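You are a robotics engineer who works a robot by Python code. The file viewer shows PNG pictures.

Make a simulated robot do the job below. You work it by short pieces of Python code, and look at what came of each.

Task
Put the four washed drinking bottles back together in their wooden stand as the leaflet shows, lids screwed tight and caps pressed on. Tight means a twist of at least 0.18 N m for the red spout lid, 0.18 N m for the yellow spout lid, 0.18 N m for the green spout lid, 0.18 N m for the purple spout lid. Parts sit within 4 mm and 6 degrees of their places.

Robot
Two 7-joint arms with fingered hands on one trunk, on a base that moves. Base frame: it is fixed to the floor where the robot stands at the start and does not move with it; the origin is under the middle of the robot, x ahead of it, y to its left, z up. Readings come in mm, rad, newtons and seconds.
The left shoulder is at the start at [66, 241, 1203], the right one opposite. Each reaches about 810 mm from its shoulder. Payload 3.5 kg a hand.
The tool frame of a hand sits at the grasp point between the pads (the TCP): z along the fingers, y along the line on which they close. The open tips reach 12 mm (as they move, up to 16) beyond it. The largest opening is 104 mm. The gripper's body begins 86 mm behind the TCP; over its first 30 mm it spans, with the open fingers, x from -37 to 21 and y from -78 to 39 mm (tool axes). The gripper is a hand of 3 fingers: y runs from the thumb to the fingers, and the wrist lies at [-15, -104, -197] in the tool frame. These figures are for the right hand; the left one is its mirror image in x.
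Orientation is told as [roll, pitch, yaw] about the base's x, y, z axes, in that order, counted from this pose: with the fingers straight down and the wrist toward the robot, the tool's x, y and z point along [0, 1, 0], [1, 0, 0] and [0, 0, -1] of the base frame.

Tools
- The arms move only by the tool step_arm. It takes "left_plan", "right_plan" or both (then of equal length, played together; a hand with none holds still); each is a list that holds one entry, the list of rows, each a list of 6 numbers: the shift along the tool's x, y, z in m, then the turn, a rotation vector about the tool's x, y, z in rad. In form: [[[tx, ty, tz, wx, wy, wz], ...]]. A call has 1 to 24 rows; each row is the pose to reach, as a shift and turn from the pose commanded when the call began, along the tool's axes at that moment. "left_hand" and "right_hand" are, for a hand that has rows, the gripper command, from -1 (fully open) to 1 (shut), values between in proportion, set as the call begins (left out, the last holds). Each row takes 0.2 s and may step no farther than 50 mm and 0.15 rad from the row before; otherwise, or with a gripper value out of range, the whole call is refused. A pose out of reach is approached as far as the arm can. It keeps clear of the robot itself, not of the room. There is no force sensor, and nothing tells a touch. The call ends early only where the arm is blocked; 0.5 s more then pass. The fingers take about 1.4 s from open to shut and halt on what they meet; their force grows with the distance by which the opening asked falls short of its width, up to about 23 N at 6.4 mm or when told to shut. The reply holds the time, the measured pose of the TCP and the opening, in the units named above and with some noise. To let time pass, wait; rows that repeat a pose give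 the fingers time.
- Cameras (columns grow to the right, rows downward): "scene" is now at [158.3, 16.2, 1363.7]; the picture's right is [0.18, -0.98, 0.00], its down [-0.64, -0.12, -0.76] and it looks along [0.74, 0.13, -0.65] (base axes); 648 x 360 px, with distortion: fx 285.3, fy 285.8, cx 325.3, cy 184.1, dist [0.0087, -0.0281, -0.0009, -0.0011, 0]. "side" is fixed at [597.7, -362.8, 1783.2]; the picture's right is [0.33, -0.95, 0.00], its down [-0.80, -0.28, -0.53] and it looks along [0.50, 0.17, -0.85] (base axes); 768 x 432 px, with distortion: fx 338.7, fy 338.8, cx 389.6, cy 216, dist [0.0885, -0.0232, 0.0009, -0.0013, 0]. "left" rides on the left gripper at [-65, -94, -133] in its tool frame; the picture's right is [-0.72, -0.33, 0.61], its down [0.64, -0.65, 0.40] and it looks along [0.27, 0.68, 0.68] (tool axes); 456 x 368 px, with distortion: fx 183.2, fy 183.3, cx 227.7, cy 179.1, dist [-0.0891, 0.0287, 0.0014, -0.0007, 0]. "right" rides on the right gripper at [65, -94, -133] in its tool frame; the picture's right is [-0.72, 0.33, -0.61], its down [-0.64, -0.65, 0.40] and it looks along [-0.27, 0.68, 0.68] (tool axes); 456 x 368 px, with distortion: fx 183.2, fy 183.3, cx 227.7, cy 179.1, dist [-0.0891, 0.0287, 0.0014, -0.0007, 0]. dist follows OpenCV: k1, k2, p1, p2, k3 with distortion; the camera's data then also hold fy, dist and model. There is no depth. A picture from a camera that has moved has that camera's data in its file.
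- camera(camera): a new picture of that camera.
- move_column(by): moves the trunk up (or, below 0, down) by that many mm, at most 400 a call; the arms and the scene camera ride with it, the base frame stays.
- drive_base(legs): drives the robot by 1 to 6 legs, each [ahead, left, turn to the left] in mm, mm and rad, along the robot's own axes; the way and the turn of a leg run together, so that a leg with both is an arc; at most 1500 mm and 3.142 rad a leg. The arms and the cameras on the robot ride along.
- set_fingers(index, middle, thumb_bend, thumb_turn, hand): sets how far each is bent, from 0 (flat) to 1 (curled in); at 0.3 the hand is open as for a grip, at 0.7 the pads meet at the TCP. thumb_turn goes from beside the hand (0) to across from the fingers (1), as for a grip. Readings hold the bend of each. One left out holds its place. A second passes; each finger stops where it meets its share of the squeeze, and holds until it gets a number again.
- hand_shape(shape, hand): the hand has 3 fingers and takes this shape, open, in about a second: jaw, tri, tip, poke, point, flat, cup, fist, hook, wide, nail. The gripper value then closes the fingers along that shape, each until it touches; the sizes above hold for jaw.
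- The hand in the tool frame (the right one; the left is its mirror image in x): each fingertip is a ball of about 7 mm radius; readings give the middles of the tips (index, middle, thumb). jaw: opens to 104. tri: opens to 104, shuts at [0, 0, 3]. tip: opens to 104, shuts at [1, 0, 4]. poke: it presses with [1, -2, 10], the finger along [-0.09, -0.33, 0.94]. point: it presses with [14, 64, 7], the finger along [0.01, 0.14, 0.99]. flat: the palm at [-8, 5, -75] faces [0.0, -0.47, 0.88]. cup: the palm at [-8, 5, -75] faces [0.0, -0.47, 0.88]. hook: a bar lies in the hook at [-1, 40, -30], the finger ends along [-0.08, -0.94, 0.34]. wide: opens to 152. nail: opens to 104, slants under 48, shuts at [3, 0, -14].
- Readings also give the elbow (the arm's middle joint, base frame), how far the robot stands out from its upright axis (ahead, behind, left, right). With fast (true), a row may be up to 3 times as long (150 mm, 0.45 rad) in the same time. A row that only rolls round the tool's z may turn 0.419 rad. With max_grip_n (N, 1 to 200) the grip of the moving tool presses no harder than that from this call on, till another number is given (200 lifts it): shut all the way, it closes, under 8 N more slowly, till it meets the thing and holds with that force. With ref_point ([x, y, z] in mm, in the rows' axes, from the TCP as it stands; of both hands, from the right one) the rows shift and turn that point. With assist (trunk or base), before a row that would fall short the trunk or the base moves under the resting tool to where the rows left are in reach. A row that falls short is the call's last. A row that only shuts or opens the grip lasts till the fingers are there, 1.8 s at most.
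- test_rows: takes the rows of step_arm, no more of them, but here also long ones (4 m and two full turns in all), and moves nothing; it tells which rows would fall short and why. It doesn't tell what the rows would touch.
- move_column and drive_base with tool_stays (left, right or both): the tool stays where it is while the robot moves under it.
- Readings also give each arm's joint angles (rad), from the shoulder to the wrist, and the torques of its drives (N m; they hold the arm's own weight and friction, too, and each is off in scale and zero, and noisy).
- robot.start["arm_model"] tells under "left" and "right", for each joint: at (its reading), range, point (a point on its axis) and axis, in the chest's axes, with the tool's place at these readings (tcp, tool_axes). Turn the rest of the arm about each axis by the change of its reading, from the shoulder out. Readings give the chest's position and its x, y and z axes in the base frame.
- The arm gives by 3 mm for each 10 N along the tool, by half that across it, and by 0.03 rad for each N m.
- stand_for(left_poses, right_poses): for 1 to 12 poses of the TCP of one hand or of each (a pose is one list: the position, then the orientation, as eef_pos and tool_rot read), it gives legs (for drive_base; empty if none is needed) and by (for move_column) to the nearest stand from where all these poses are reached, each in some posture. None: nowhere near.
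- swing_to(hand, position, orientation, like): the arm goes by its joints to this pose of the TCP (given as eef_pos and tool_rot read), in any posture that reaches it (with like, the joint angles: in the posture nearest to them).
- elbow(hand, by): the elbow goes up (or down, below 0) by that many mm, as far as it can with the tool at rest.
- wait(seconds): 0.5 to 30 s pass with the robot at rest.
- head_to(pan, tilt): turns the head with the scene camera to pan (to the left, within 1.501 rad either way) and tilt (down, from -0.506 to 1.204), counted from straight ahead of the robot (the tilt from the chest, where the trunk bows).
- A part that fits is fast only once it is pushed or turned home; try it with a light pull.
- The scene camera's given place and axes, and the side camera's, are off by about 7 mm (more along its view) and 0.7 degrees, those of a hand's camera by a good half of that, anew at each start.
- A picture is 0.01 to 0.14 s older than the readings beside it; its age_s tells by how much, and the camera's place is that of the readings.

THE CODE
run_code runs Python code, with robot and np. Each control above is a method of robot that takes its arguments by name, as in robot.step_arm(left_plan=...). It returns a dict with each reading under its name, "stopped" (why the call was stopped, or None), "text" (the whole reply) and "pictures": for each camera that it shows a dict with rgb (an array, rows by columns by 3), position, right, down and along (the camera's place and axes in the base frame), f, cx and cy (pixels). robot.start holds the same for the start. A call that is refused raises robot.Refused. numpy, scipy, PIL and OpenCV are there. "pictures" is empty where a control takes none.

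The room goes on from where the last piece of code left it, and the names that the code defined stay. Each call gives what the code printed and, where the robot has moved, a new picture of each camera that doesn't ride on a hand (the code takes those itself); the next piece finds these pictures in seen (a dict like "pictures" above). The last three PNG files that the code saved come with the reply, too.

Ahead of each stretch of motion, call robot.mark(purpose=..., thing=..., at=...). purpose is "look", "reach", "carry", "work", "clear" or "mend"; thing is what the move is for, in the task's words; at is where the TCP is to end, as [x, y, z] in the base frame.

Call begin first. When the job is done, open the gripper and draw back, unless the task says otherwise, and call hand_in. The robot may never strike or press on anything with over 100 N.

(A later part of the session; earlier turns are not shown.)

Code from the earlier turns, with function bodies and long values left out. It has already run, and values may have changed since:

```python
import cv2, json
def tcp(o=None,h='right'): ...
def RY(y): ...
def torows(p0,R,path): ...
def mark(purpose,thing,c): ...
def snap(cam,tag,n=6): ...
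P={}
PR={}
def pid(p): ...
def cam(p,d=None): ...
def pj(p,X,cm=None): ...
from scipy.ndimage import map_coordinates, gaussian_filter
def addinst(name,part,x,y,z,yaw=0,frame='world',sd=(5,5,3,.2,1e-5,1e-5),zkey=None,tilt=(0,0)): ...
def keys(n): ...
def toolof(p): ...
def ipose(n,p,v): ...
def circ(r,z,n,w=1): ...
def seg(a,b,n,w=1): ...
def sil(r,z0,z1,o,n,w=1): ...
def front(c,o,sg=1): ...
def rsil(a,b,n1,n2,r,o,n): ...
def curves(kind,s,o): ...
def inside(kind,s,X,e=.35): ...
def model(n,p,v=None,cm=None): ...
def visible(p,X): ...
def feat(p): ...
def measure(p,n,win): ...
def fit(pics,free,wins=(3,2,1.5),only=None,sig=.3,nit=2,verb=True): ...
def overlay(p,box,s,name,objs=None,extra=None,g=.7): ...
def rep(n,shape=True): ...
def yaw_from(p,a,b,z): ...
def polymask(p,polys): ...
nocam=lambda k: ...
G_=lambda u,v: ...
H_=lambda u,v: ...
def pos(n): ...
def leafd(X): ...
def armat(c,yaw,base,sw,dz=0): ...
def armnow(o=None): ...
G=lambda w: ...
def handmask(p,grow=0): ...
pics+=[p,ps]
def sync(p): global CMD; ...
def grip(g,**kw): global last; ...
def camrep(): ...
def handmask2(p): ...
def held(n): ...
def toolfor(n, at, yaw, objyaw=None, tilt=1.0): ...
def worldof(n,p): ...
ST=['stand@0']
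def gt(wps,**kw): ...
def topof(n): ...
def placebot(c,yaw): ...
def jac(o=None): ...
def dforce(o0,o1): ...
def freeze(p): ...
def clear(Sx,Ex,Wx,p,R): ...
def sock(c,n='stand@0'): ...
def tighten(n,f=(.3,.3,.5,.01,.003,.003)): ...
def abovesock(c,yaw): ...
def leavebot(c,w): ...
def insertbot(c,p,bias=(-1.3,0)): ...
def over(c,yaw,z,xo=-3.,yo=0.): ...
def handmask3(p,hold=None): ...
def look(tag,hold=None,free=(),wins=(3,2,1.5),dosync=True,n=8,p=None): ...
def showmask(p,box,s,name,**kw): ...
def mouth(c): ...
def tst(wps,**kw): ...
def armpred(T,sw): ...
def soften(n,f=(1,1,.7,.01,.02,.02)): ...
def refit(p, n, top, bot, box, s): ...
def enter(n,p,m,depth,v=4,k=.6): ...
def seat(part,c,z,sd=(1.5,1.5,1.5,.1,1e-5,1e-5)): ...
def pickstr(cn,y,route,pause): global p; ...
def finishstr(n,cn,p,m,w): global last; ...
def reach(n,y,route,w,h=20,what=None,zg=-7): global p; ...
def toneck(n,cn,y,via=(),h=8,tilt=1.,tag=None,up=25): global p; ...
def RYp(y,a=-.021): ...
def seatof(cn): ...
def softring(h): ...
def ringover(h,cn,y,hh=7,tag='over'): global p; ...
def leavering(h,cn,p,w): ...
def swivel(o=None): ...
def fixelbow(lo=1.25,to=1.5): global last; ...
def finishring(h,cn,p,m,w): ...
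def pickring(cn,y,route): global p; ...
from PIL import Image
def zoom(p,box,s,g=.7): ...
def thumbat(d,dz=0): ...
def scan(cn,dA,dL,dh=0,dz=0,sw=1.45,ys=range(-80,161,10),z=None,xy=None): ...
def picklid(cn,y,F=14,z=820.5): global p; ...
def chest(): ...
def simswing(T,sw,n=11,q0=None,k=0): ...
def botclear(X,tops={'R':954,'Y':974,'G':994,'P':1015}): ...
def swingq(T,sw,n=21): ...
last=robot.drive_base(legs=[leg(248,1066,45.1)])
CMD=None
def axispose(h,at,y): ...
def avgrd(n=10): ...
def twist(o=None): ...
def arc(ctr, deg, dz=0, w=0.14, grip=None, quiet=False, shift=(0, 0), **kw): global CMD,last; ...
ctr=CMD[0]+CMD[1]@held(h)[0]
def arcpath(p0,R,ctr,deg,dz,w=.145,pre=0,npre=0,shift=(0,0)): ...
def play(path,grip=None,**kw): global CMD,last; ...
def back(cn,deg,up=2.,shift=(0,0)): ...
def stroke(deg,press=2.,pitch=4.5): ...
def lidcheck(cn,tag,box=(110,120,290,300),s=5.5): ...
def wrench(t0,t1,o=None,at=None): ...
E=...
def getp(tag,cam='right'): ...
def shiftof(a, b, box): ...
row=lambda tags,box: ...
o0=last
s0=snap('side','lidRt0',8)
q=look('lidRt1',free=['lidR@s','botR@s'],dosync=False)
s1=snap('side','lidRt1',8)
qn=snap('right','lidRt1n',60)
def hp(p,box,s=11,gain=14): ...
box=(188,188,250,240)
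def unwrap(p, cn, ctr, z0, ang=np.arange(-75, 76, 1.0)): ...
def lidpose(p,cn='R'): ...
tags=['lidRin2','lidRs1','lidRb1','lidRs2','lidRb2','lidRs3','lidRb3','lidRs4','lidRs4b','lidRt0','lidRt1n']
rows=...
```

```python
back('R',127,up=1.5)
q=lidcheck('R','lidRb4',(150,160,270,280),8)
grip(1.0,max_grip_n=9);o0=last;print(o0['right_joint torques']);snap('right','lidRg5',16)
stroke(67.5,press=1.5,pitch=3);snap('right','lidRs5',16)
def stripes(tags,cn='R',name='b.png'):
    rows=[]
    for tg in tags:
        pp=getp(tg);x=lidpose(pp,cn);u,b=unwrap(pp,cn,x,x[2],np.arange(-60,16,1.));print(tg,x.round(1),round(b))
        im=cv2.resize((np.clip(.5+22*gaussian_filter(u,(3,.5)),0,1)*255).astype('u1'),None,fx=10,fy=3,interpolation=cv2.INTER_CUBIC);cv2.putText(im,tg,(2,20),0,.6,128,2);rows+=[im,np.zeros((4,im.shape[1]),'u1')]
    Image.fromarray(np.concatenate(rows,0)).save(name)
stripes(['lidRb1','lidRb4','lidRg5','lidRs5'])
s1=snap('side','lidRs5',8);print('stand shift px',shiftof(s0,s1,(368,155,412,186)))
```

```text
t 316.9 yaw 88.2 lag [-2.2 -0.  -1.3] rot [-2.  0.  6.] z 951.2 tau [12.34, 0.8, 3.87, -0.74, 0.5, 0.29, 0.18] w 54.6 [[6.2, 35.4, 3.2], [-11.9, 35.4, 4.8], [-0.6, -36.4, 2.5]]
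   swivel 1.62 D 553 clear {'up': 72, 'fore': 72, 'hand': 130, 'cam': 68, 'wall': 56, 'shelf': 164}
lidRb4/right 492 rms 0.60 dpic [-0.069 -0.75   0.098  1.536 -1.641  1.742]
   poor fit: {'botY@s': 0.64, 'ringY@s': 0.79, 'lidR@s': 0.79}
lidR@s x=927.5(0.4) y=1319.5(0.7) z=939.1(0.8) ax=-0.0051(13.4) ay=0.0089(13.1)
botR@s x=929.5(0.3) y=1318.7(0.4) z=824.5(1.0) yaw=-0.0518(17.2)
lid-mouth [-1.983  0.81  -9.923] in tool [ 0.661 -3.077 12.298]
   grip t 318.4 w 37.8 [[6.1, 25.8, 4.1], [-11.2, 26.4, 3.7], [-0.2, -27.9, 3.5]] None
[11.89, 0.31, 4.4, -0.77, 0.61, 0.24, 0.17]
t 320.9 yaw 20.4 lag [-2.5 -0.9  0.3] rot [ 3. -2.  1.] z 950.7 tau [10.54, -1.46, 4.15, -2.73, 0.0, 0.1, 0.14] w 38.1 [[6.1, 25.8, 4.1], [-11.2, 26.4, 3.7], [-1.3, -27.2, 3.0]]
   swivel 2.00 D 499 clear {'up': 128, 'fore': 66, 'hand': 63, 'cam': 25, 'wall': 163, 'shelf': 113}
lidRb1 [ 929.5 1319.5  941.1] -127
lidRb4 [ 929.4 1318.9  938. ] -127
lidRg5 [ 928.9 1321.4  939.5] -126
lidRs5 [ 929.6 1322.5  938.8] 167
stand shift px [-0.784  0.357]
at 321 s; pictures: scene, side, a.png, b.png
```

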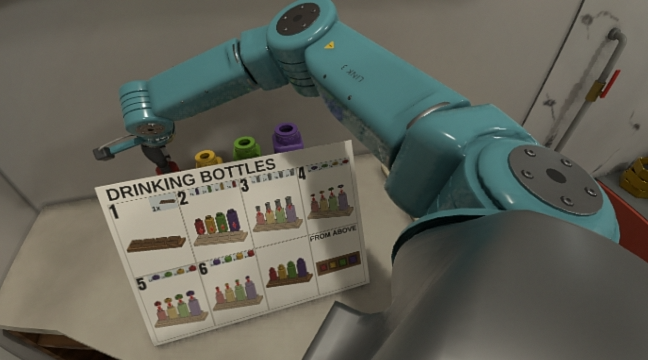

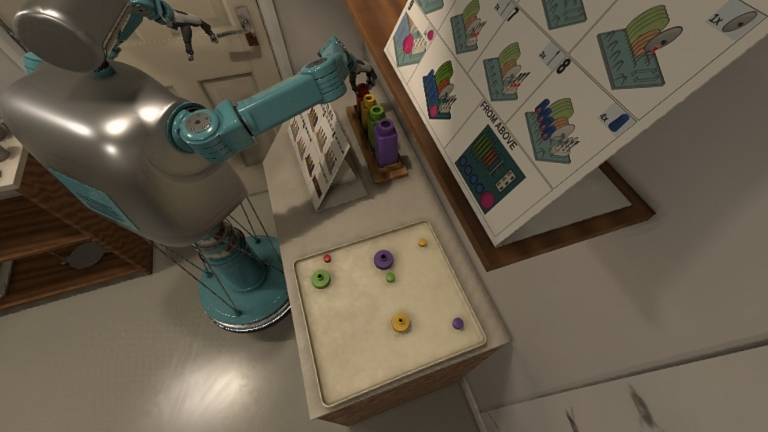

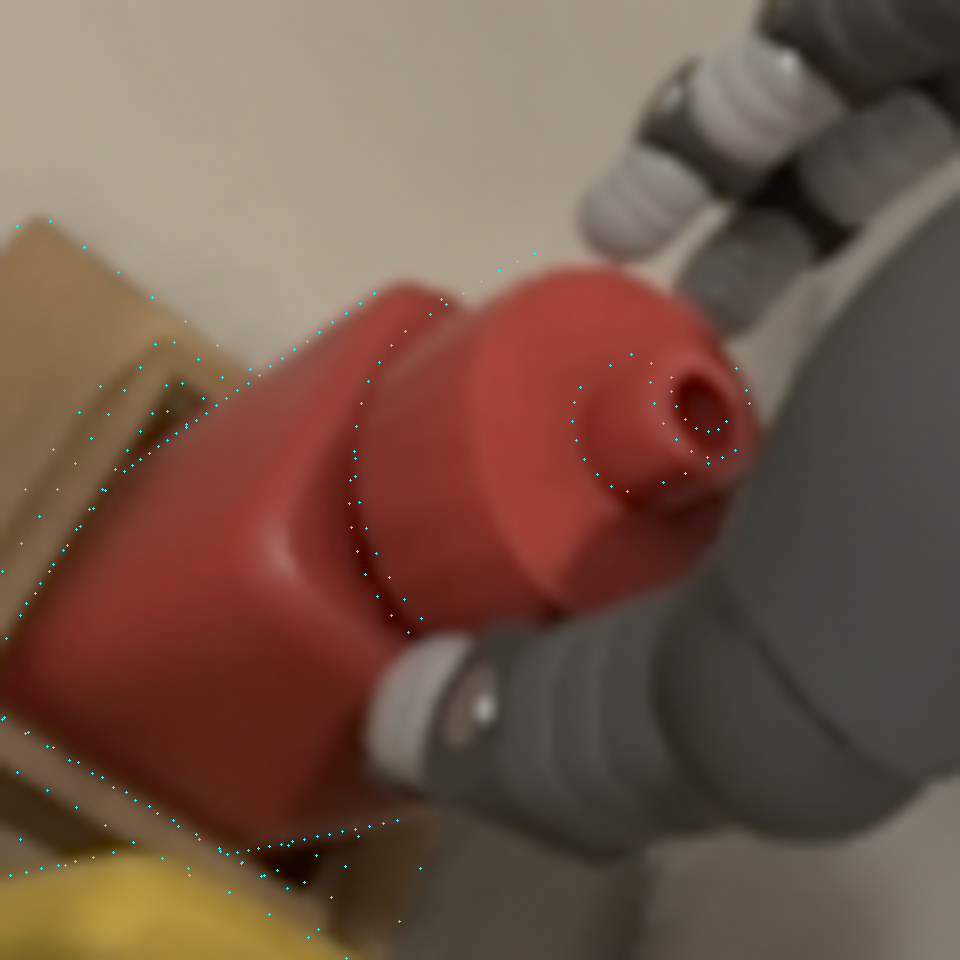

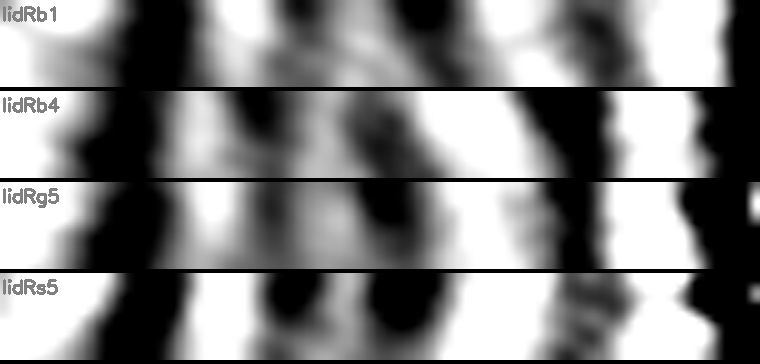

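```python
def lidheight(p,cn='R',verb=False):
    l='lid%s@s'%cn;b='bot%s@s'%cn;sv={k:P[k] for k in keys(l)+keys(b)};sp={k:PR[k] for k in keys(l)+keys(b)}
    x=lidpose(p,cn)
    for k,v in zip(keys(l)[:3],x):P[k]=v
    p['objs']=[n for n in ST if n not in('ringY@s',) or cn!='R'];p['mask']=handmask3(p)
    P[b+'.z']=824.5
    fit([p],lambda k:k.startswith((pid(p)+'.',b+'.x',b+'.y',b+'.yaw')),wins=(3,2,1.5),verb=False)
    P[l+'.x'],P[l+'.y']=P[b+'.x'],P[b+'.y'];P[l+'.ax']=P[l+'.ay']=0;PR[l+'.z']=(P[l+'.z'],10)
    st=fit([p],lambda k:k==l+'.z',wins=(3,2,1.5),only=[l],verb=False);out=(P[l+'.z']-mouth(cn)[2],pos(b)[:2].round(1),round(P[b+'.yaw'],3),st.get((pid(p),l)))
    P.update(sv);PR.update(sp);return out
for tg,a in(('lidRin2',0),('lidRs1',120),('lidRb1',120),('lidRs2',240),('lidRb2',240),('lidRs3',360),('lidRb3',360),('lidRs4',420),('lidRs4b',480),('lidRt1n',487),('lidRb4',487),('lidRg5',487),('lidRs5',555)):
    print(tg,a,lidheight(getp(tg)))
```

```text
lidRin2 0 (np.float64(-11.100429099009034), array([ 929.1, 1319.2]), -0.051, (46, np.float64(0.5613059398101642)))
lidRs1 120 (np.float64(-9.464830641267895), array([ 929.7, 1321.4]), -0.051, (32, np.float64(0.254201857345062)))
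lidRb1 120 (np.float64(-7.359608284190699), array([ 929.3, 1319.2]), -0.035, (59, np.float64(0.38267879413286243)))
lidRs2 240 (np.float64(-9.515066620205289), array([ 930., 1320.]), -0.096, (36, np.float64(0.3531668615996881)))
lidRb2 240 (np.float64(-8.626322767318356), array([ 929.2, 1318.2]), -0.028, (62, np.float64(0.5496004222938596)))
lidRs3 360 (np.float64(-12.051976948227662), array([ 930. , 1321.2]), -0.086, (38, np.float64(0.7433810469597835)))
lidRb3 360 (np.float64(-8.982032020679412), array([ 929.4, 1318.2]), -0.026, (57, np.float64(0.5688271806381907)))
lidRs4 420 (np.float64(-8.607341331653743), array([ 927.1, 1320.8]), -0.07, (32, np.float64(0.5335305229053058)))
lidRs4b 480 (np.float64(-13.419457954331278), array([ 929.1, 1320.7]), -0.075, (39, np.float64(0.3555367434904628)))
lidRt1n 487 (np.float64(-13.303758535255497), array([ 929.3, 1321. ]), -0.081, (37, np.float64(0.6797391547740992)))
lidRb4 487 (np.float64(-9.720631879294615), array([ 929.3, 1317.7]), -0.023, (57, np.float64(0.5157844870122726)))
lidRg5 487 (np.float64(-7.4840897137088405), array([ 929.3, 1319.2]), -0.034, (31, np.float64(0.839497855327512)))
lidRs5 555 (np.float64(-11.52635055950384), array([ 928.7, 1320.1]), -0.133, (33, np.float64(0.8596574102401232)))
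at 321 s; pictures: none, as the robot has not moved
```

```python
stroke(52.5,press=1,pitch=2.5);snap('right','lidRs5b',16)
print('wrench',wrench(E['s1'],last['right_joint torques'])[0].round(2))
stripes(['lidRb4','lidRg5','lidRs5','lidRs5b'])
s1=snap('side','lidRs5b',8);print('stand shift px',shiftof(s0,s1,(368,155,412,186)))
q=look('lidRs5b',p=getp('lidRs5b'),free=['lidR@s','botR@s'],dosync=False);overlay(q,(110,120,290,300),5.5,'a.png',g=.7)
```

```text
t 322.9 yaw -31.8 lag [-2.5 -0.8  1.4] rot [ 1. -2.  6.] z 950.4 tau [11.24, -0.07, 2.14, -3.1, -0.34, 0.18, 0.41] w 36.7 [[6.1, 25.8, 4.1], [-11.7, 21.6, 2.1], [-2.3, -26.0, 1.6]]
   swivel 2.04 D 564 clear {'up': 110, 'fore': 61, 'hand': 62, 'cam': 108, 'wall': 167, 'shelf': 160}
wrench [ 3.37  0.79 -0.55 -0.05 -0.03 -0.12]
lidRb4 [ 929.3 1318.9  938.3] -127
lidRg5 [ 929.  1321.4  939.4] -126
lidRs5 [ 929.3 1321.7  938.1] 167
lidRs5b [ 929.1 1320.6  938. ] 114
stand shift px [ 0.025 -0.005]
lidRs5b/right 319 rms 0.59 dpic [-0.003  0.263  0.359  0.246 -1.202 -2.355]
   poor fit: {'botR@s': 0.7, 'botP@s': 0.64, 'lidR@s': 0.74}
lidR@s x=928.6(0.8) y=1320.2(1.1) z=937.7(1.7) ax=0.0013(19.5) ay=-0.0069(18.2)
botR@s x=929.5(0.2) y=1320.9(0.6) z=824.5(1.0) yaw=0.0094(14.7)
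at 323 s; pictures: scene, side, b.png, a.png
```

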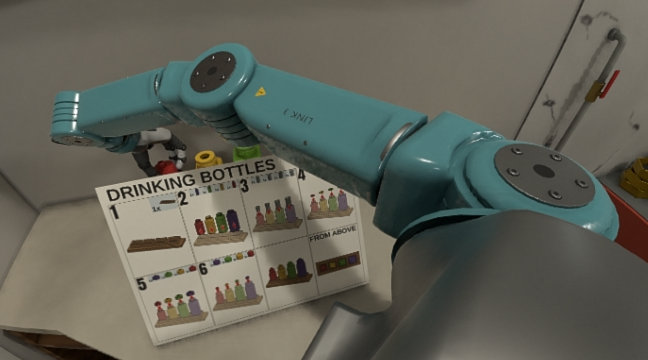

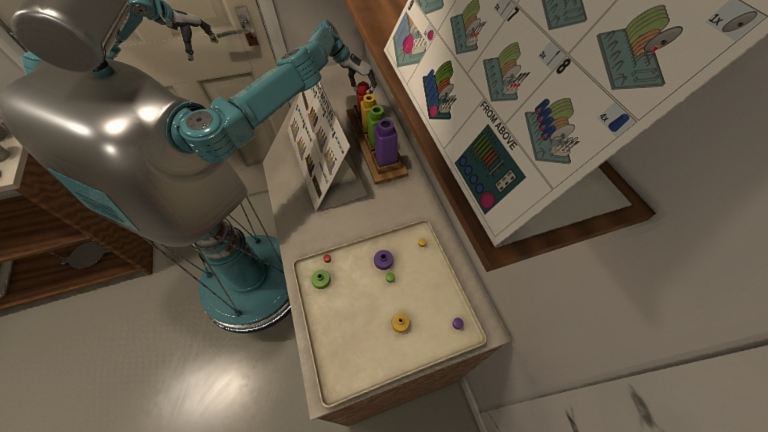

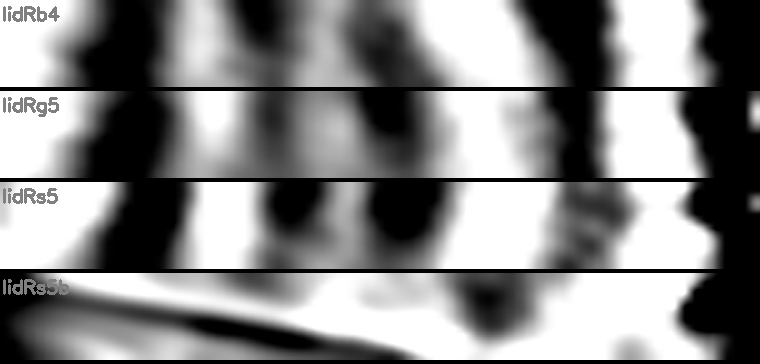

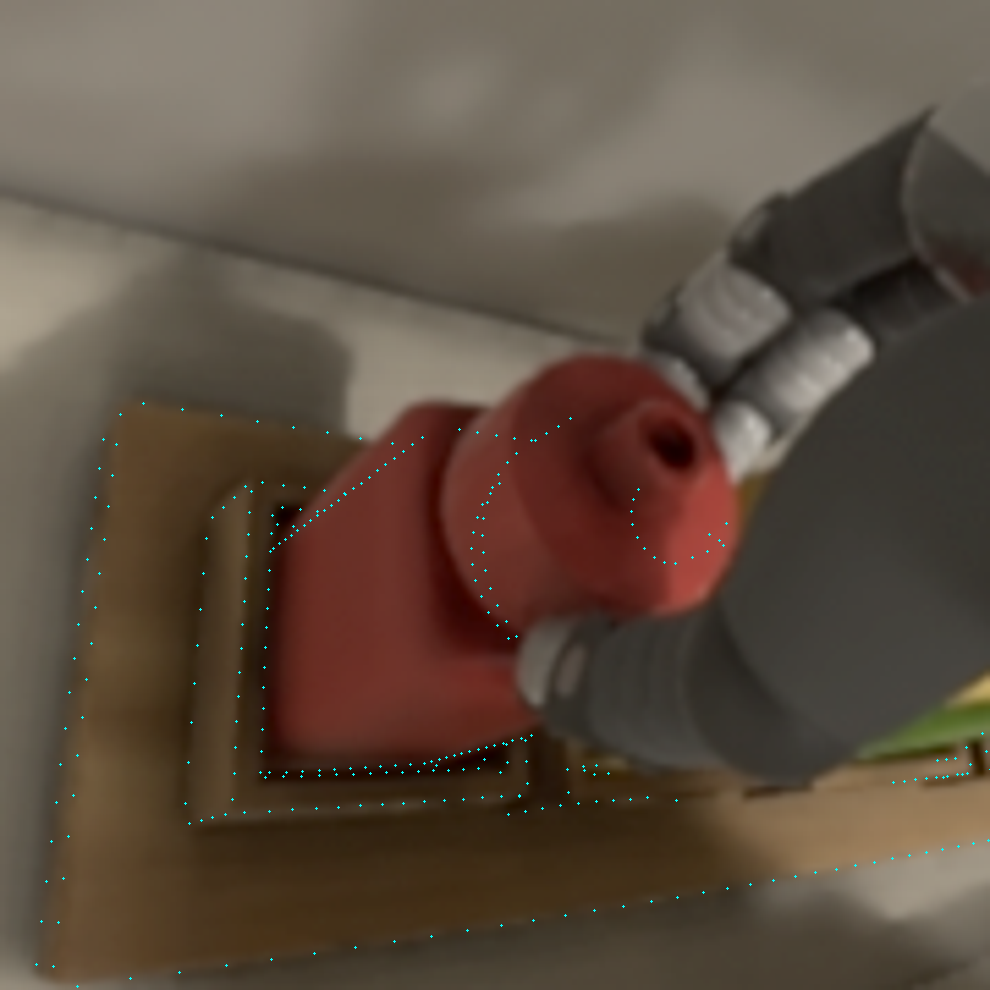

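```python
o_t=last
play(arcpath(*CMD,ctr,36,0,pre=2.,npre=3),grip=G(58))
P['botR@s.yaw']=-.06
q=look('lidRb5',free=['lidR@s','botR@s'],wins=(5,4,3,2,1.5),dosync=False);print('lid-mouth',pos('lidR@s')-mouth('R'),'in tool',toolof(q)[1].T@(pos('lidR@s')-toolof(q)[0]));overlay(q,(110,120,290,300),5.5,'a.png',g=.7)
print(ctr-pos('lidR@s'))
```

```text
t 326.2 yaw 3.8 lag [-0.3  0.5  0.7] rot [-3. -1. -1.] z 951.7 tau [11.95, -0.18, 4.0, -2.44, -0.43, -0.15, 0.18] w 57.9 [[6.0, 36.2, 4.0], [-11.3, 36.7, 4.0], [-1.8, -37.2, 1.8]]
   swivel 2.02 D 513 clear {'up': 125, 'fore': 60, 'hand': 58, 'cam': 43, 'wall': 172, 'shelf': 119}
lidRb5/right 668 rms 0.61 dpic [-0.588  0.48   1.956 -0.419 -1.609 -3.649]
   poor fit: {'stand@0': 0.7, 'botY@s': 0.64, 'ringY@s': 0.69}
lidR@s x=928.9(0.6) y=1319.9(0.3) z=937.4(0.9) ax=-0.0017(11.1) ay=-0.0081(12.4)
botR@s x=929.0(0.3) y=1319.3(0.3) z=824.5(1.0) yaw=0.0017(20.8)
lid-mouth [ -0.105   0.591 -11.606] in tool [-3.684 -3.468 11.302]
[1.964 0.497 1.699]
at 326 s; pictures: scene, side, a.png
```

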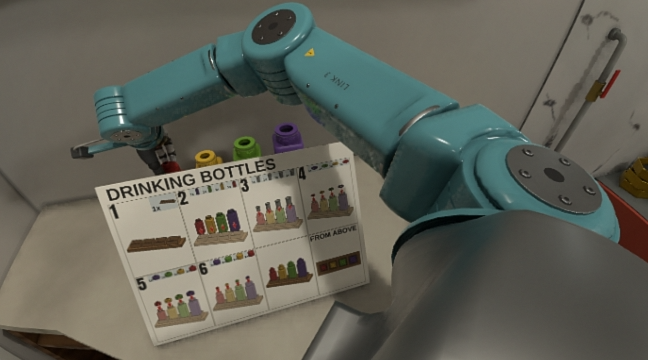

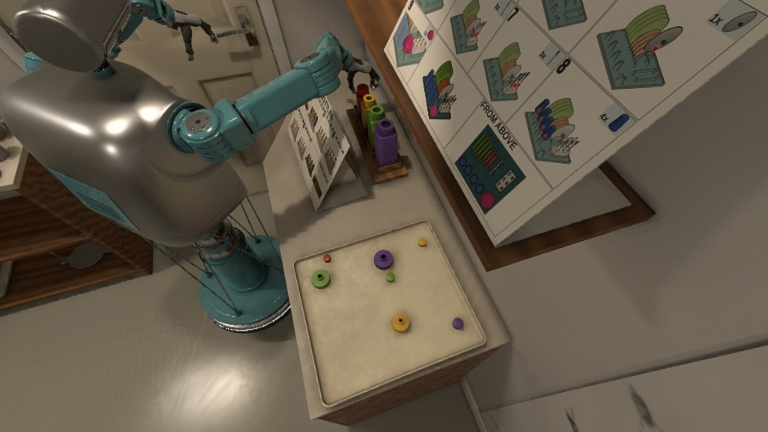

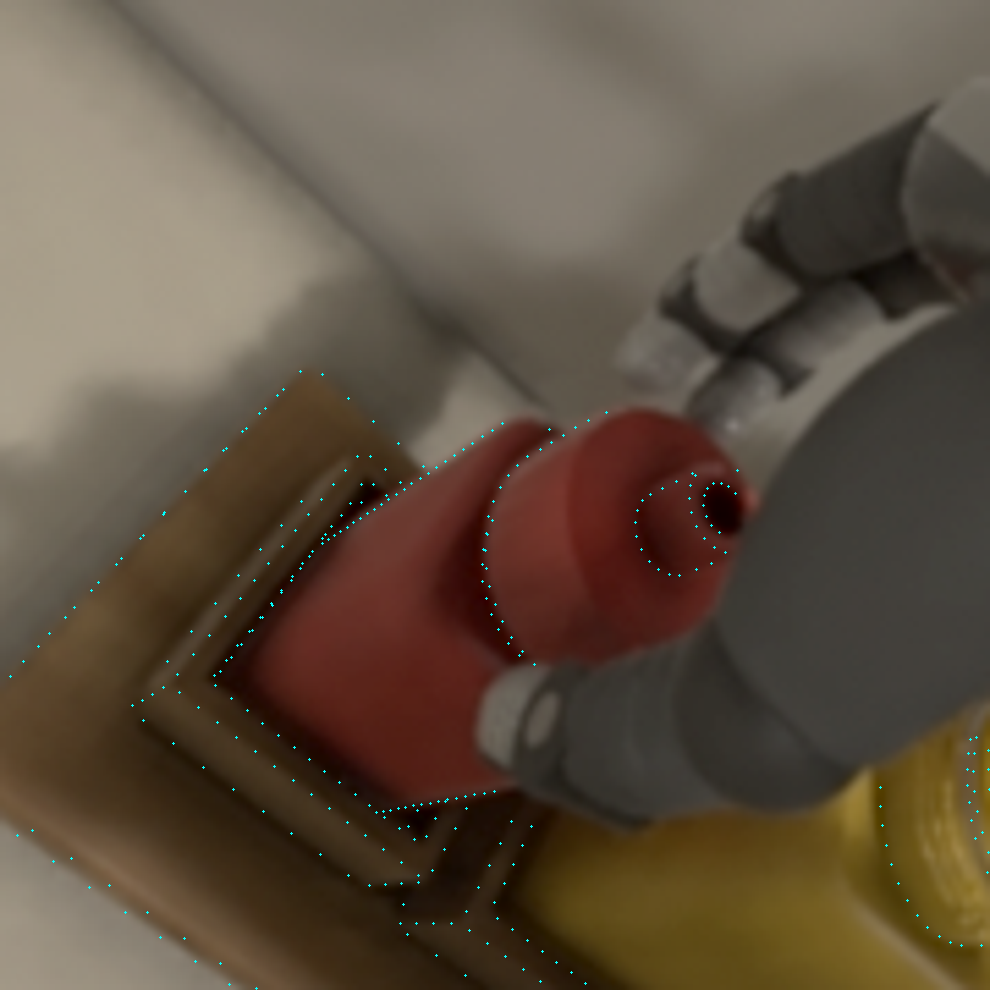

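```python
def standcheck(q):
    sv={k:P[k] for k in keys('stand@0')};sp={k:PR[k] for k in keys('stand@0')};x0=pos('stand@0')
    for k,s in zip(keys('stand@0')[:4],(10,10,.3,.05)):PR[k]=(P[k],s)
    st=fit([q],lambda k:k.startswith(('stand@0.x','stand@0.y','stand@0.yaw',pid(q)+'.')),wins=(4,3,2,1.5),verb=False)
    print('   stand shift',(pos('stand@0')-x0).round(1),'yaw %.4f'%(P['stand@0.yaw']-sv['stand@0.yaw']),st.get((pid(q),'stand@0')));P.update(sv);PR.update(sp)
standcheck(q)
ctr=ctr+[-.8,-.3,0]
grip(1.0,max_grip_n=200);o0=last;print(o0['right_joint torques']);g=snap('right','lidRg6',16);s0=snap('side','lidRg6',8)
stroke(14,press=.5,pitch=0)
print('wrench',wrench(o0['right_joint torques'],last['right_joint torques'])[0].round(2))
q=look('lidRs6',free=['lidR@s','botR@s'],wins=(5,4,3,2,1.5),dosync=False,n=16);print('in tool',toolof(q)[1].T@(pos('lidR@s')-toolof(q)[0]));overlay(q,(110,120,290,300),5.5,'a.png',g=.7);standcheck(q)
stripes(['lidRb5','lidRg6','lidRs6'])
s1=snap('side','lidRs6',8);print('stand shift px',shiftof(s0,s1,(368,155,412,186)))
```

```text
stand shift [0.5 0.4 0. ] yaw 0.0003 (274, np.float64(0.44401115161576094))
   grip t 327.5 w 41.0 [[5.7, 23.4, 3.6], [-10.6, 27.7, 4.1], [-0.1, -31.3, 3.2]] None
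[11.7, -0.84, 3.99, -2.53, -0.31, -0.15, 0.13]
t 328.8 yaw -9.6 lag [-0.5  1.5  1.2] rot [2. 0. 9.] z 951.7 tau [10.99, 0.68, 2.61, -2.76, -0.05, -0.88, 0.35] w 33.2 [[6.7, 21.5, 3.5], [-11.4, 25.9, 4.5], [-5.4, -27.2, 2.5]]
   swivel 2.06 D 529 clear {'up': 124, 'fore': 60, 'hand': 57, 'cam': 66, 'wall': 174, 'shelf': 126}
wrench [-0.08 -2.5  -1.07  0.03 -0.   -0.37]
lidRs6/right 676 rms 0.53 dpic [-1.047  0.103  2.84  -1.159 -0.61  -1.077]
   poor fit: {'ringY@s': 0.74}
lidR@s x=929.1(0.7) y=1319.2(0.5) z=938.1(1.2) ax=0.0061(17.2) ay=-0.0151(15.0)
botR@s x=929.7(0.2) y=1318.7(0.4) z=824.5(1.0) yaw=-0.0529(25.4)
in tool [-5.406 -2.527 10.659]
   stand shift [0.3 0.6 0. ] yaw -0.0010 (366, np.float64(0.5369363378572433))
lidRb5 [ 928.9 1320.   937.6] 148
lidRg6 [ 928.5 1320.   938.8] 148
lidRs6 [ 929.2 1319.3  938.2] 134
stand shift px [ 0.177 -0.105]
at 329 s; pictures: scene, side, a.png, b.png
```

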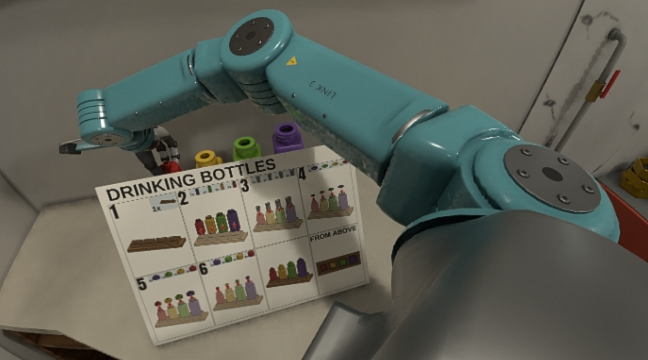

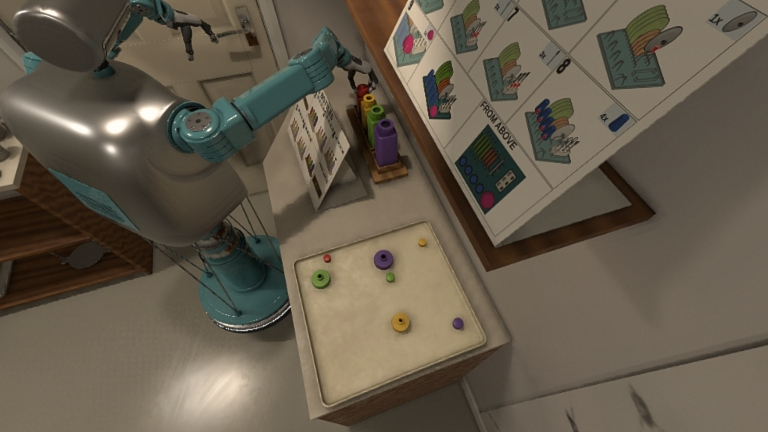

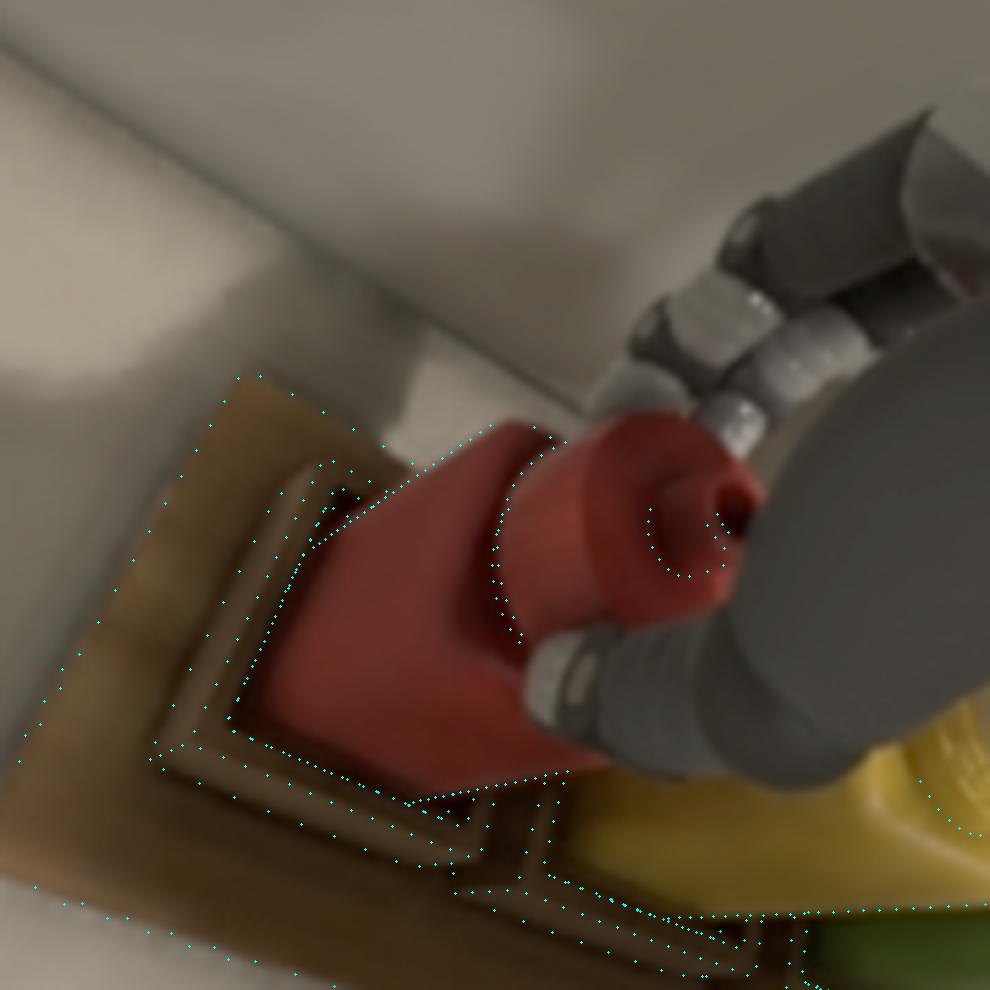

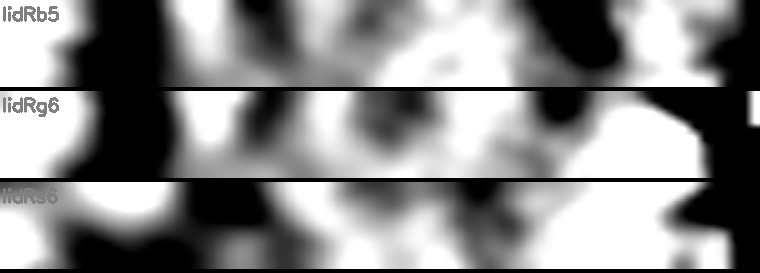

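```python
stroke(6,press=0,pitch=0)
print('wrench',wrench(o0['right_joint torques'],last['right_joint torques'])[0].round(2))
q=look('lidRs7',free=['lidR@s','botR@s'],wins=(5,4,3,2,1.5),dosync=False,n=16);print('in tool',toolof(q)[1].T@(pos('lidR@s')-toolof(q)[0]));overlay(q,(110,120,290,300),5.5,'a.png',g=.7);standcheck(q)
stripes(['lidRg6','lidRs6','lidRs7'])
s1=snap('side','lidRs7',8);print('stand shift px',shiftof(s0,s1,(368,155,412,186)))
```

```text
t 329.7 yaw -15.3 lag [-0.2  1.2 -0.6] rot [ 0. -1. 15.] z 949.9 tau [11.82, 1.6, 2.57, -2.98, -0.12, -0.94, 0.49] w 32.5 [[7.6, 21.7, 3.9], [-11.4, 25.9, 4.5], [-4.8, -27.4, 3.3]]
   swivel 2.05 D 537 clear {'up': 120, 'fore': 61, 'hand': 57, 'cam': 77, 'wall': 173, 'shelf': 133}
wrench [ 0.43 -2.85 -0.24  0.11  0.04 -0.48]
lidRs7/right 681 rms 0.54 dpic [-0.453 -0.87   2.432  2.096 -0.534 -4.292]
   poor fit: {'botY@s': 0.68, 'ringY@s': 0.7}
lidR@s x=928.9(0.6) y=1319.4(0.5) z=938.2(1.2) ax=0.0057(17.3) ay=-0.0121(14.4)
botR@s x=930.0(0.2) y=1318.3(0.3) z=824.5(1.0) yaw=-0.0457(15.4)
in tool [-4.5   -2.781 10.423]
   stand shift [0.4 0.4 0. ] yaw -0.0016 (352, np.float64(0.5344024625258528))
lidRg6 [ 928.5 1320.   938.8] 148
lidRs6 [ 929.2 1319.3  938.2] 134
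lidRs7 [ 929.  1319.5  938.2] 129
stand shift px [ 0.38  -0.071]
at 330 s; pictures: scene, side, a.png, b.png
```

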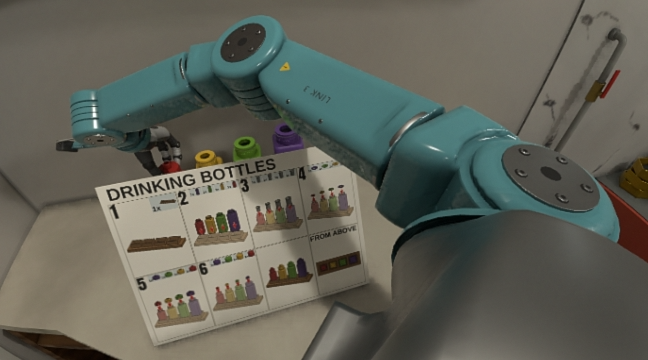

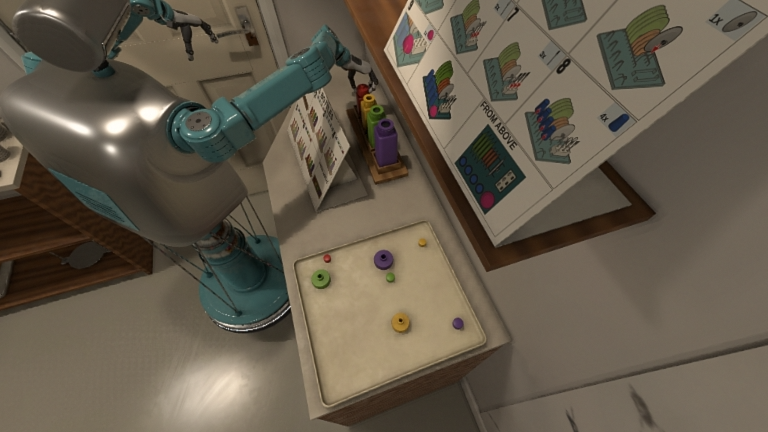

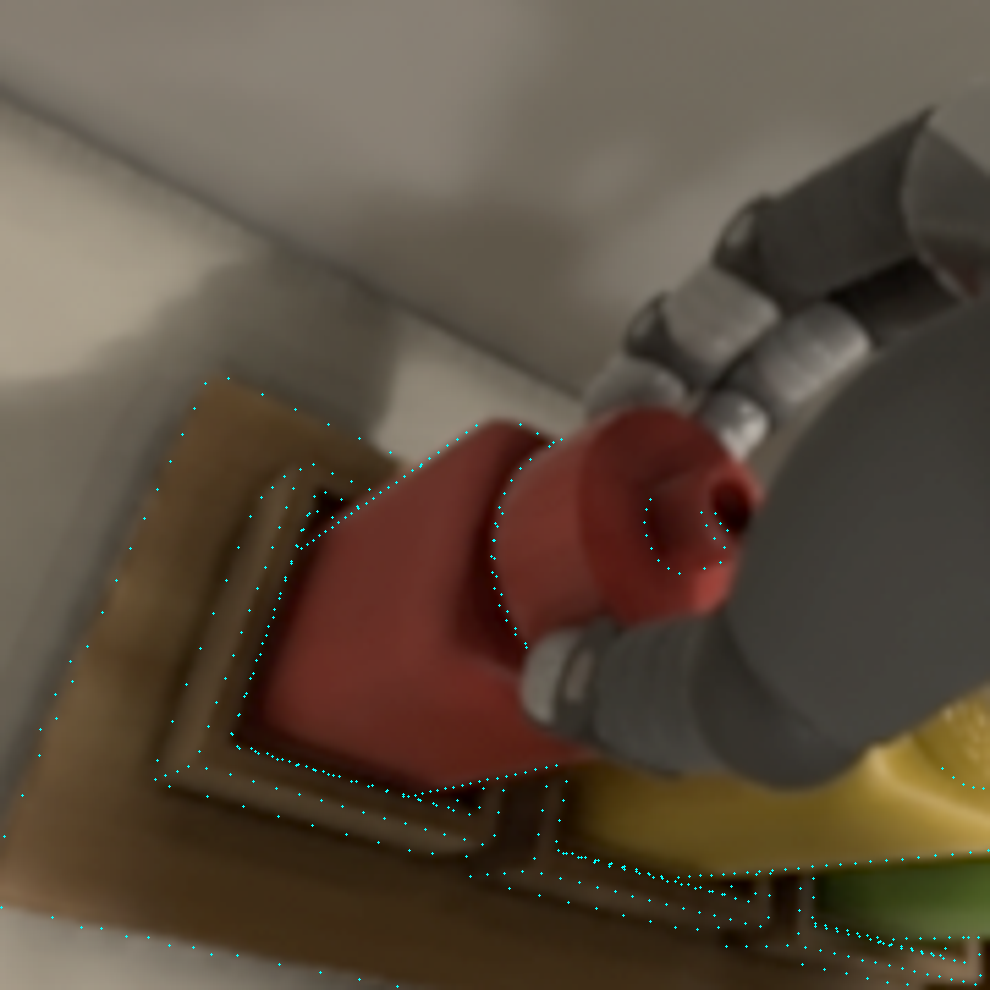

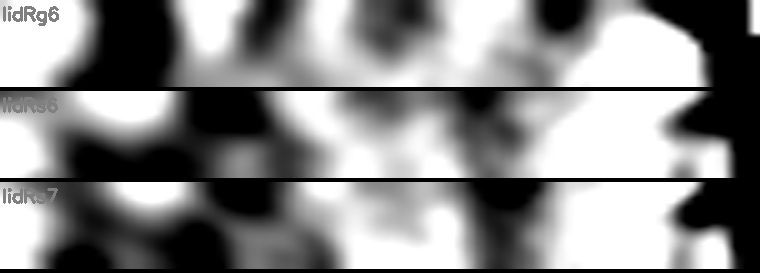

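```python
mark('clear','red spout lid',CMD[0]+[0,0,55])
play(arcpath(*CMD,ctr,10,0))
grip(G(64))
p0=CMD[0].copy();gt([(p0+[0,0,32],CMD[1]),(p0+[-2,-25,62],20)],v=30,rnd=15)
q=look('lidRout',free=['lidR@s','botR@s'],wins=(4,3,2,1.5),n=12);pics.append(q);print('lid-mouth',pos('lidR@s')-mouth('R'));overlay(q,(110,110,290,290),5.5,'a.png',g=.7)
n='lidY@t';c=pos(n)
for y in (-10,10):
  for route in ([((925,1110,1048),50),((912,930,1045),45),((820,600,940),y+15)],):
    print(y,tst(route+[(over(c,y,topof(n)+65),y),(over(c,y,topof(n)+10),y),(over(c,y,820),y)]))
for L,z,y in((1200,1030,35),(1110,1048,50),(1020,1047,48),(930,1045,45)):print(L,[armpred((np.array([922,L,z]),RY(y)),sw)[1]['shelf'] for sw in(1.5,2.05,2.4)])
```

```text
t 330.6 yaw -5.5 lag [-2.2 -0.1  0.4] rot [-0.  1. 11.] z 950.9 tau [11.94, 0.15, 3.18, -2.73, -0.33, -0.35, 0.41] w 33.0 [[7.7, 21.6, 4.3], [-11.0, 25.4, 3.7], [2.8, -28.0, 3.2]]
   swivel 2.04 D 523 clear {'up': 123, 'fore': 59, 'hand': 56, 'cam': 56, 'wall': 174, 'shelf': 124}
   grip t 331.9 w 64.3 [[5.3, 39.6, 4.0], [-11.6, 38.9, 3.7], [1.3, -39.4, 3.0]] None
t 333.6 stop None tcp [ 929.3 1297.4 1010.7] yaw 20.1 z-axis [-0.001 -0.004 -1.   ] w 64.6 elbow [ 755.  985. 1267.] base [ 244.3 1068.2] 45.33 chest z 1208.1
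   q [ 1.995  0.712 -2.059  1.384  1.223 -1.061  1.258] tau [11.25 -1.75  5.08 -2.01 -0.21  0.12  0.16]
   swivel 1.92 D 483 clear {'up': 155, 'fore': 121, 'hand': 102, 'cam': 72, 'wall': 159, 'shelf': 85}
lidRout/right 762 rms 0.46 dpic [ 0.671 -0.129  0.844 -1.86  -1.556 -1.922]
lidR@s x=928.5(0.4) y=1320.5(0.2) z=937.8(0.6) ax=-0.0001(8.7) ay=0.0044(9.8)
botR@s x=927.5(0.3) y=1319.9(0.2) z=824.5(1.0) yaw=-0.0801(11.3)
   sync: actual-cmd [-0.57  2.02 -2.34] [-5.2  3.1  3.4]  reading-actual [-0.62 -1.26  0.5 ]
lid-mouth [  1.051   0.624 -11.237]
-10 (23, 'every row is in reach')
10 (23, 'every row is in reach')
1200 [110, 53, 34]
1110 [92, 50, 28]
1020 [93, 58, 37]
930 [95, 67, 46]
at 334 s; pictures: scene, side, a.png
```

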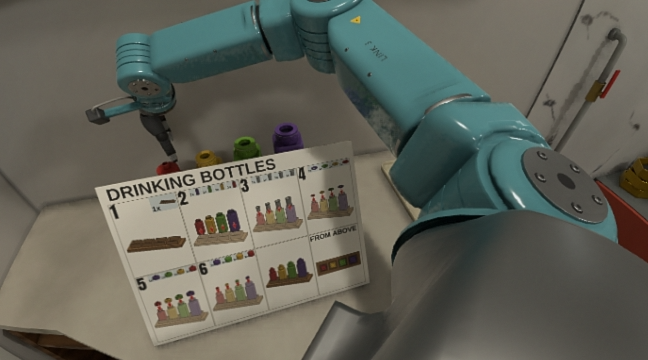

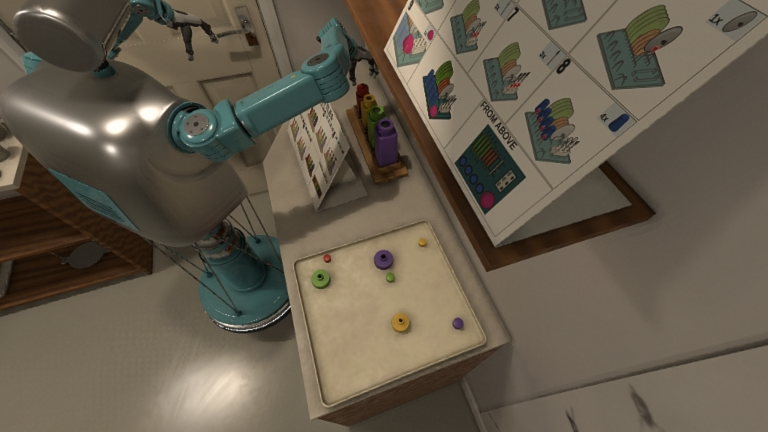

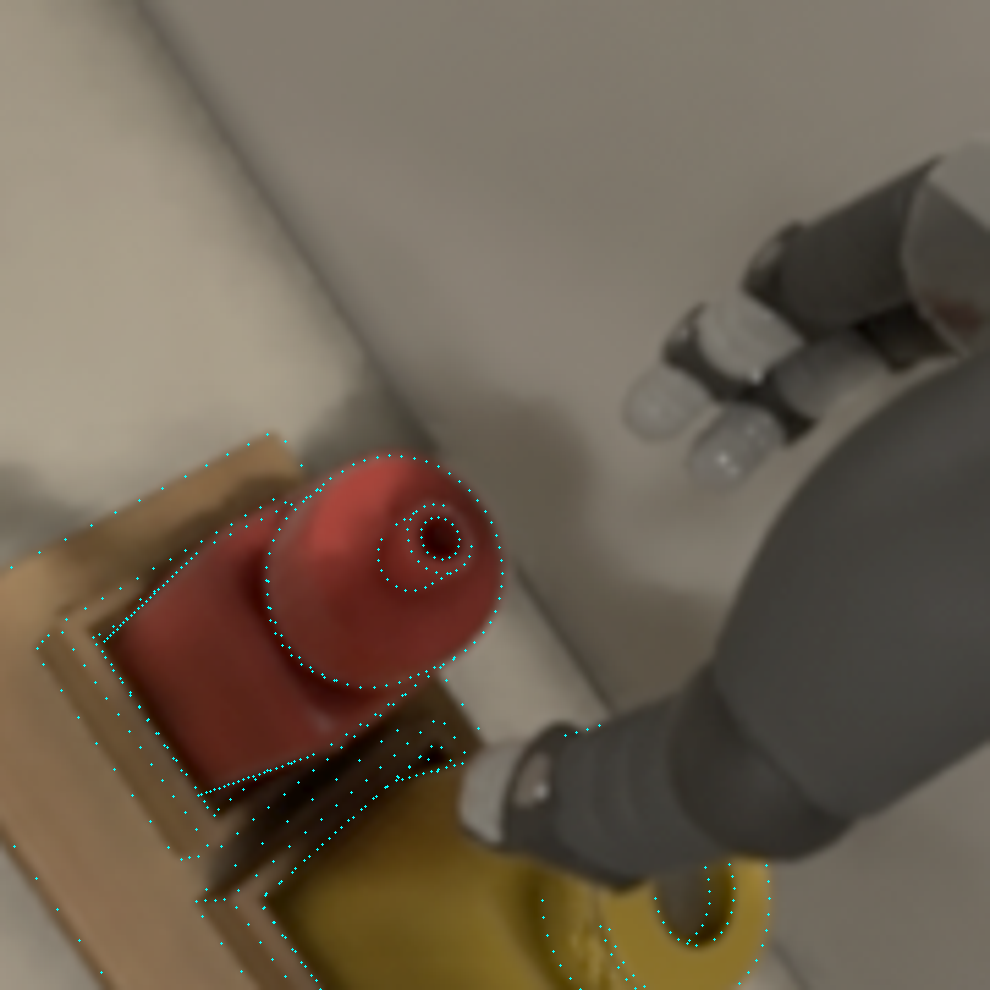

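```python
def tlong(wps):
    p0,R=CMD or tcp();path=[(np.array(a,float),b if np.ndim(b) else RY(b)) for a,b in wps]
    try:return robot.test_rows(right_plan=[torows(p0,R,path)])['text'].split('\n')[0][:150]
    except robot.Refused as e:return 'refused '+str(e)[:150]
n='lidY@t';c=pos(n);mR=mouth('R');mY=mouth('Y')
for y in (-10,10):
    out=[((925,1200,1035),38),((925,1110,1048),50),((912,930,1045),45),((820,600,940),y+15),(over(c,y,900),y),(over(c,y,820),y),(over(c,y,865),y)]
    for name,bk in(('low',[((830,600,890),15),((900,800,950),35),((925,960,1050),48)]),('mid',[((830,600,915),15),((900,800,1000),35),((925,960,1050),48)]),('yaw',[((830,600,900),30),((900,800,970),65),((925,960,1050),80)])):
        yy=bk[-1][1];r=out+bk+[((926,1100,1052),max(yy,60)),((928,1200,1040),85)]
        print(y,name,'| red:',tlong(r+[(over(mR,88,1000),88)]))
r=out+bk+[((926,1100,1052),80),((928,1200,1040),95)]
for ye in(-45,-60,-75):print(ye,tlong(r+[(over(mY,yy,978),yy) for yy in np.linspace(103,ye,9)]))
for yy in(95,100,105,-45,-60,-75):print(yy,armpred((over(mY,yy,975),RY(yy)),1.6),armpred((over(mY,yy,975),RY(yy)),2.05))
```

```text
-10 low | red: every row is in reach
-10 mid | red: every row is in reach
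-10 yaw | red: every row is in reach
10 low | red: every row is in reach
10 mid | red: every row is in reach
10 yaw | red: every row is in reach
-45 every row is in reach
-60 every row is in reach
-75 every row is in reach
95 (523, {'up': 91, 'fore': 92, 'hand': 128, 'cam': 84, 'wall': 46, 'shelf': 144}) (523, {'up': 143, 'fore': 130, 'hand': 128, 'cam': 84, 'wall': 46, 'shelf': 94})
100 (532, {'up': 89, 'fore': 92, 'hand': 129, 'cam': 92, 'wall': 37, 'shelf': 145}) (532, {'up': 138, 'fore': 128, 'hand': 129, 'cam': 92, 'wall': 37, 'shelf': 99})
105 (541, {'up': 88, 'fore': 91, 'hand': 131, 'cam': 101, 'wall': 28, 'shelf': 145}) (541, {'up': 133, 'fore': 126, 'hand': 131, 'cam': 101, 'wall': 28, 'shelf': 104})
-45 (525, {'up': 84, 'fore': 82, 'hand': 86, 'cam': 125, 'wall': 150, 'shelf': 154}) (525, {'up': 139, 'fore': 96, 'hand': 86, 'cam': 125, 'wall': 150, 'shelf': 107})
-60 (552, {'up': 86, 'fore': 81, 'hand': 97, 'cam': 155, 'wall': 130, 'shelf': 155}) (552, {'up': 126, 'fore': 99, 'hand': 97, 'cam': 155, 'wall': 130, 'shelf': 126})
-75 (579, {'up': 93, 'fore': 79, 'hand': 109, 'cam': 184, 'wall': 106, 'shelf': 157}) (579, {'up': 107, 'fore': 87, 'hand': 109, 'cam': 184, 'wall': 106, 'shelf': 150})
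at 334 s; pictures: scene, side
```

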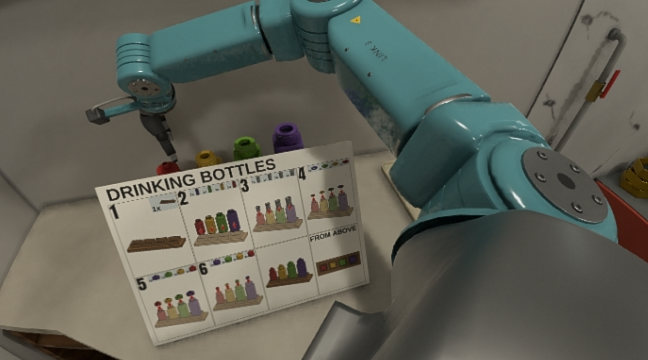

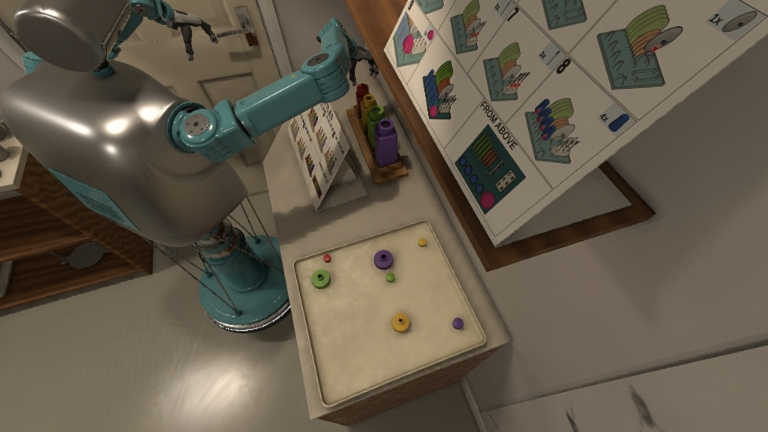

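```python
for L in (850,900,950,1000,1050,1100):
    print(L,[(sw,min(armpred((np.array([918,L,1046.]),RY(47)),sw)[1][k] for k in('up','fore'))) for sw in(.2,.35,.7,1.0)])
y=0;n='lidY@t'
mark('reach','yellow spout lid',over(pos(n),y,821))
gt([((925,1200,1035),38),((925,1110,1048),50),((920,1020,1047),48)],v=44,rnd=40,grip=G(2*P['lidY.ro']+14))
```

```text
850 [(0.2, 131), (0.35, 154), (0.7, 190), (1.0, 210)]
900 [(0.2, 102), (0.35, 122), (0.7, 159), (1.0, 180)]
950 [(0.2, 69), (0.35, 88), (0.7, 128), (1.0, 152)]
1000 [(0.2, 35), (0.35, 55), (0.7, 98), (1.0, 127)]
1050 [(0.2, 5), (0.35, 23), (0.7, 69), (1.0, 104)]
1100 [(0.2, -5), (0.35, 0), (0.7, 42), (1.0, 83)]
t 335.8 stop None tcp [ 920.2 1017.7 1047.2] yaw 48.0 z-axis [ 0.002  0.007 -1.   ] w 64.6 elbow [ 674.  723. 1189.] base [ 244.3 1068.2] 45.33 chest z 1206.2
   q [ 2.274  1.7   -1.953  1.827  1.491 -1.121  0.103] tau [ 4.05 -7.02  5.77 -0.78  0.16  0.31  0.17]
   swivel 1.30 D 400 clear {'up': 209, 'fore': 141, 'hand': 116, 'cam': 99, 'wall': 135, 'shelf': 95}
at 336 s; pictures: scene, side
```

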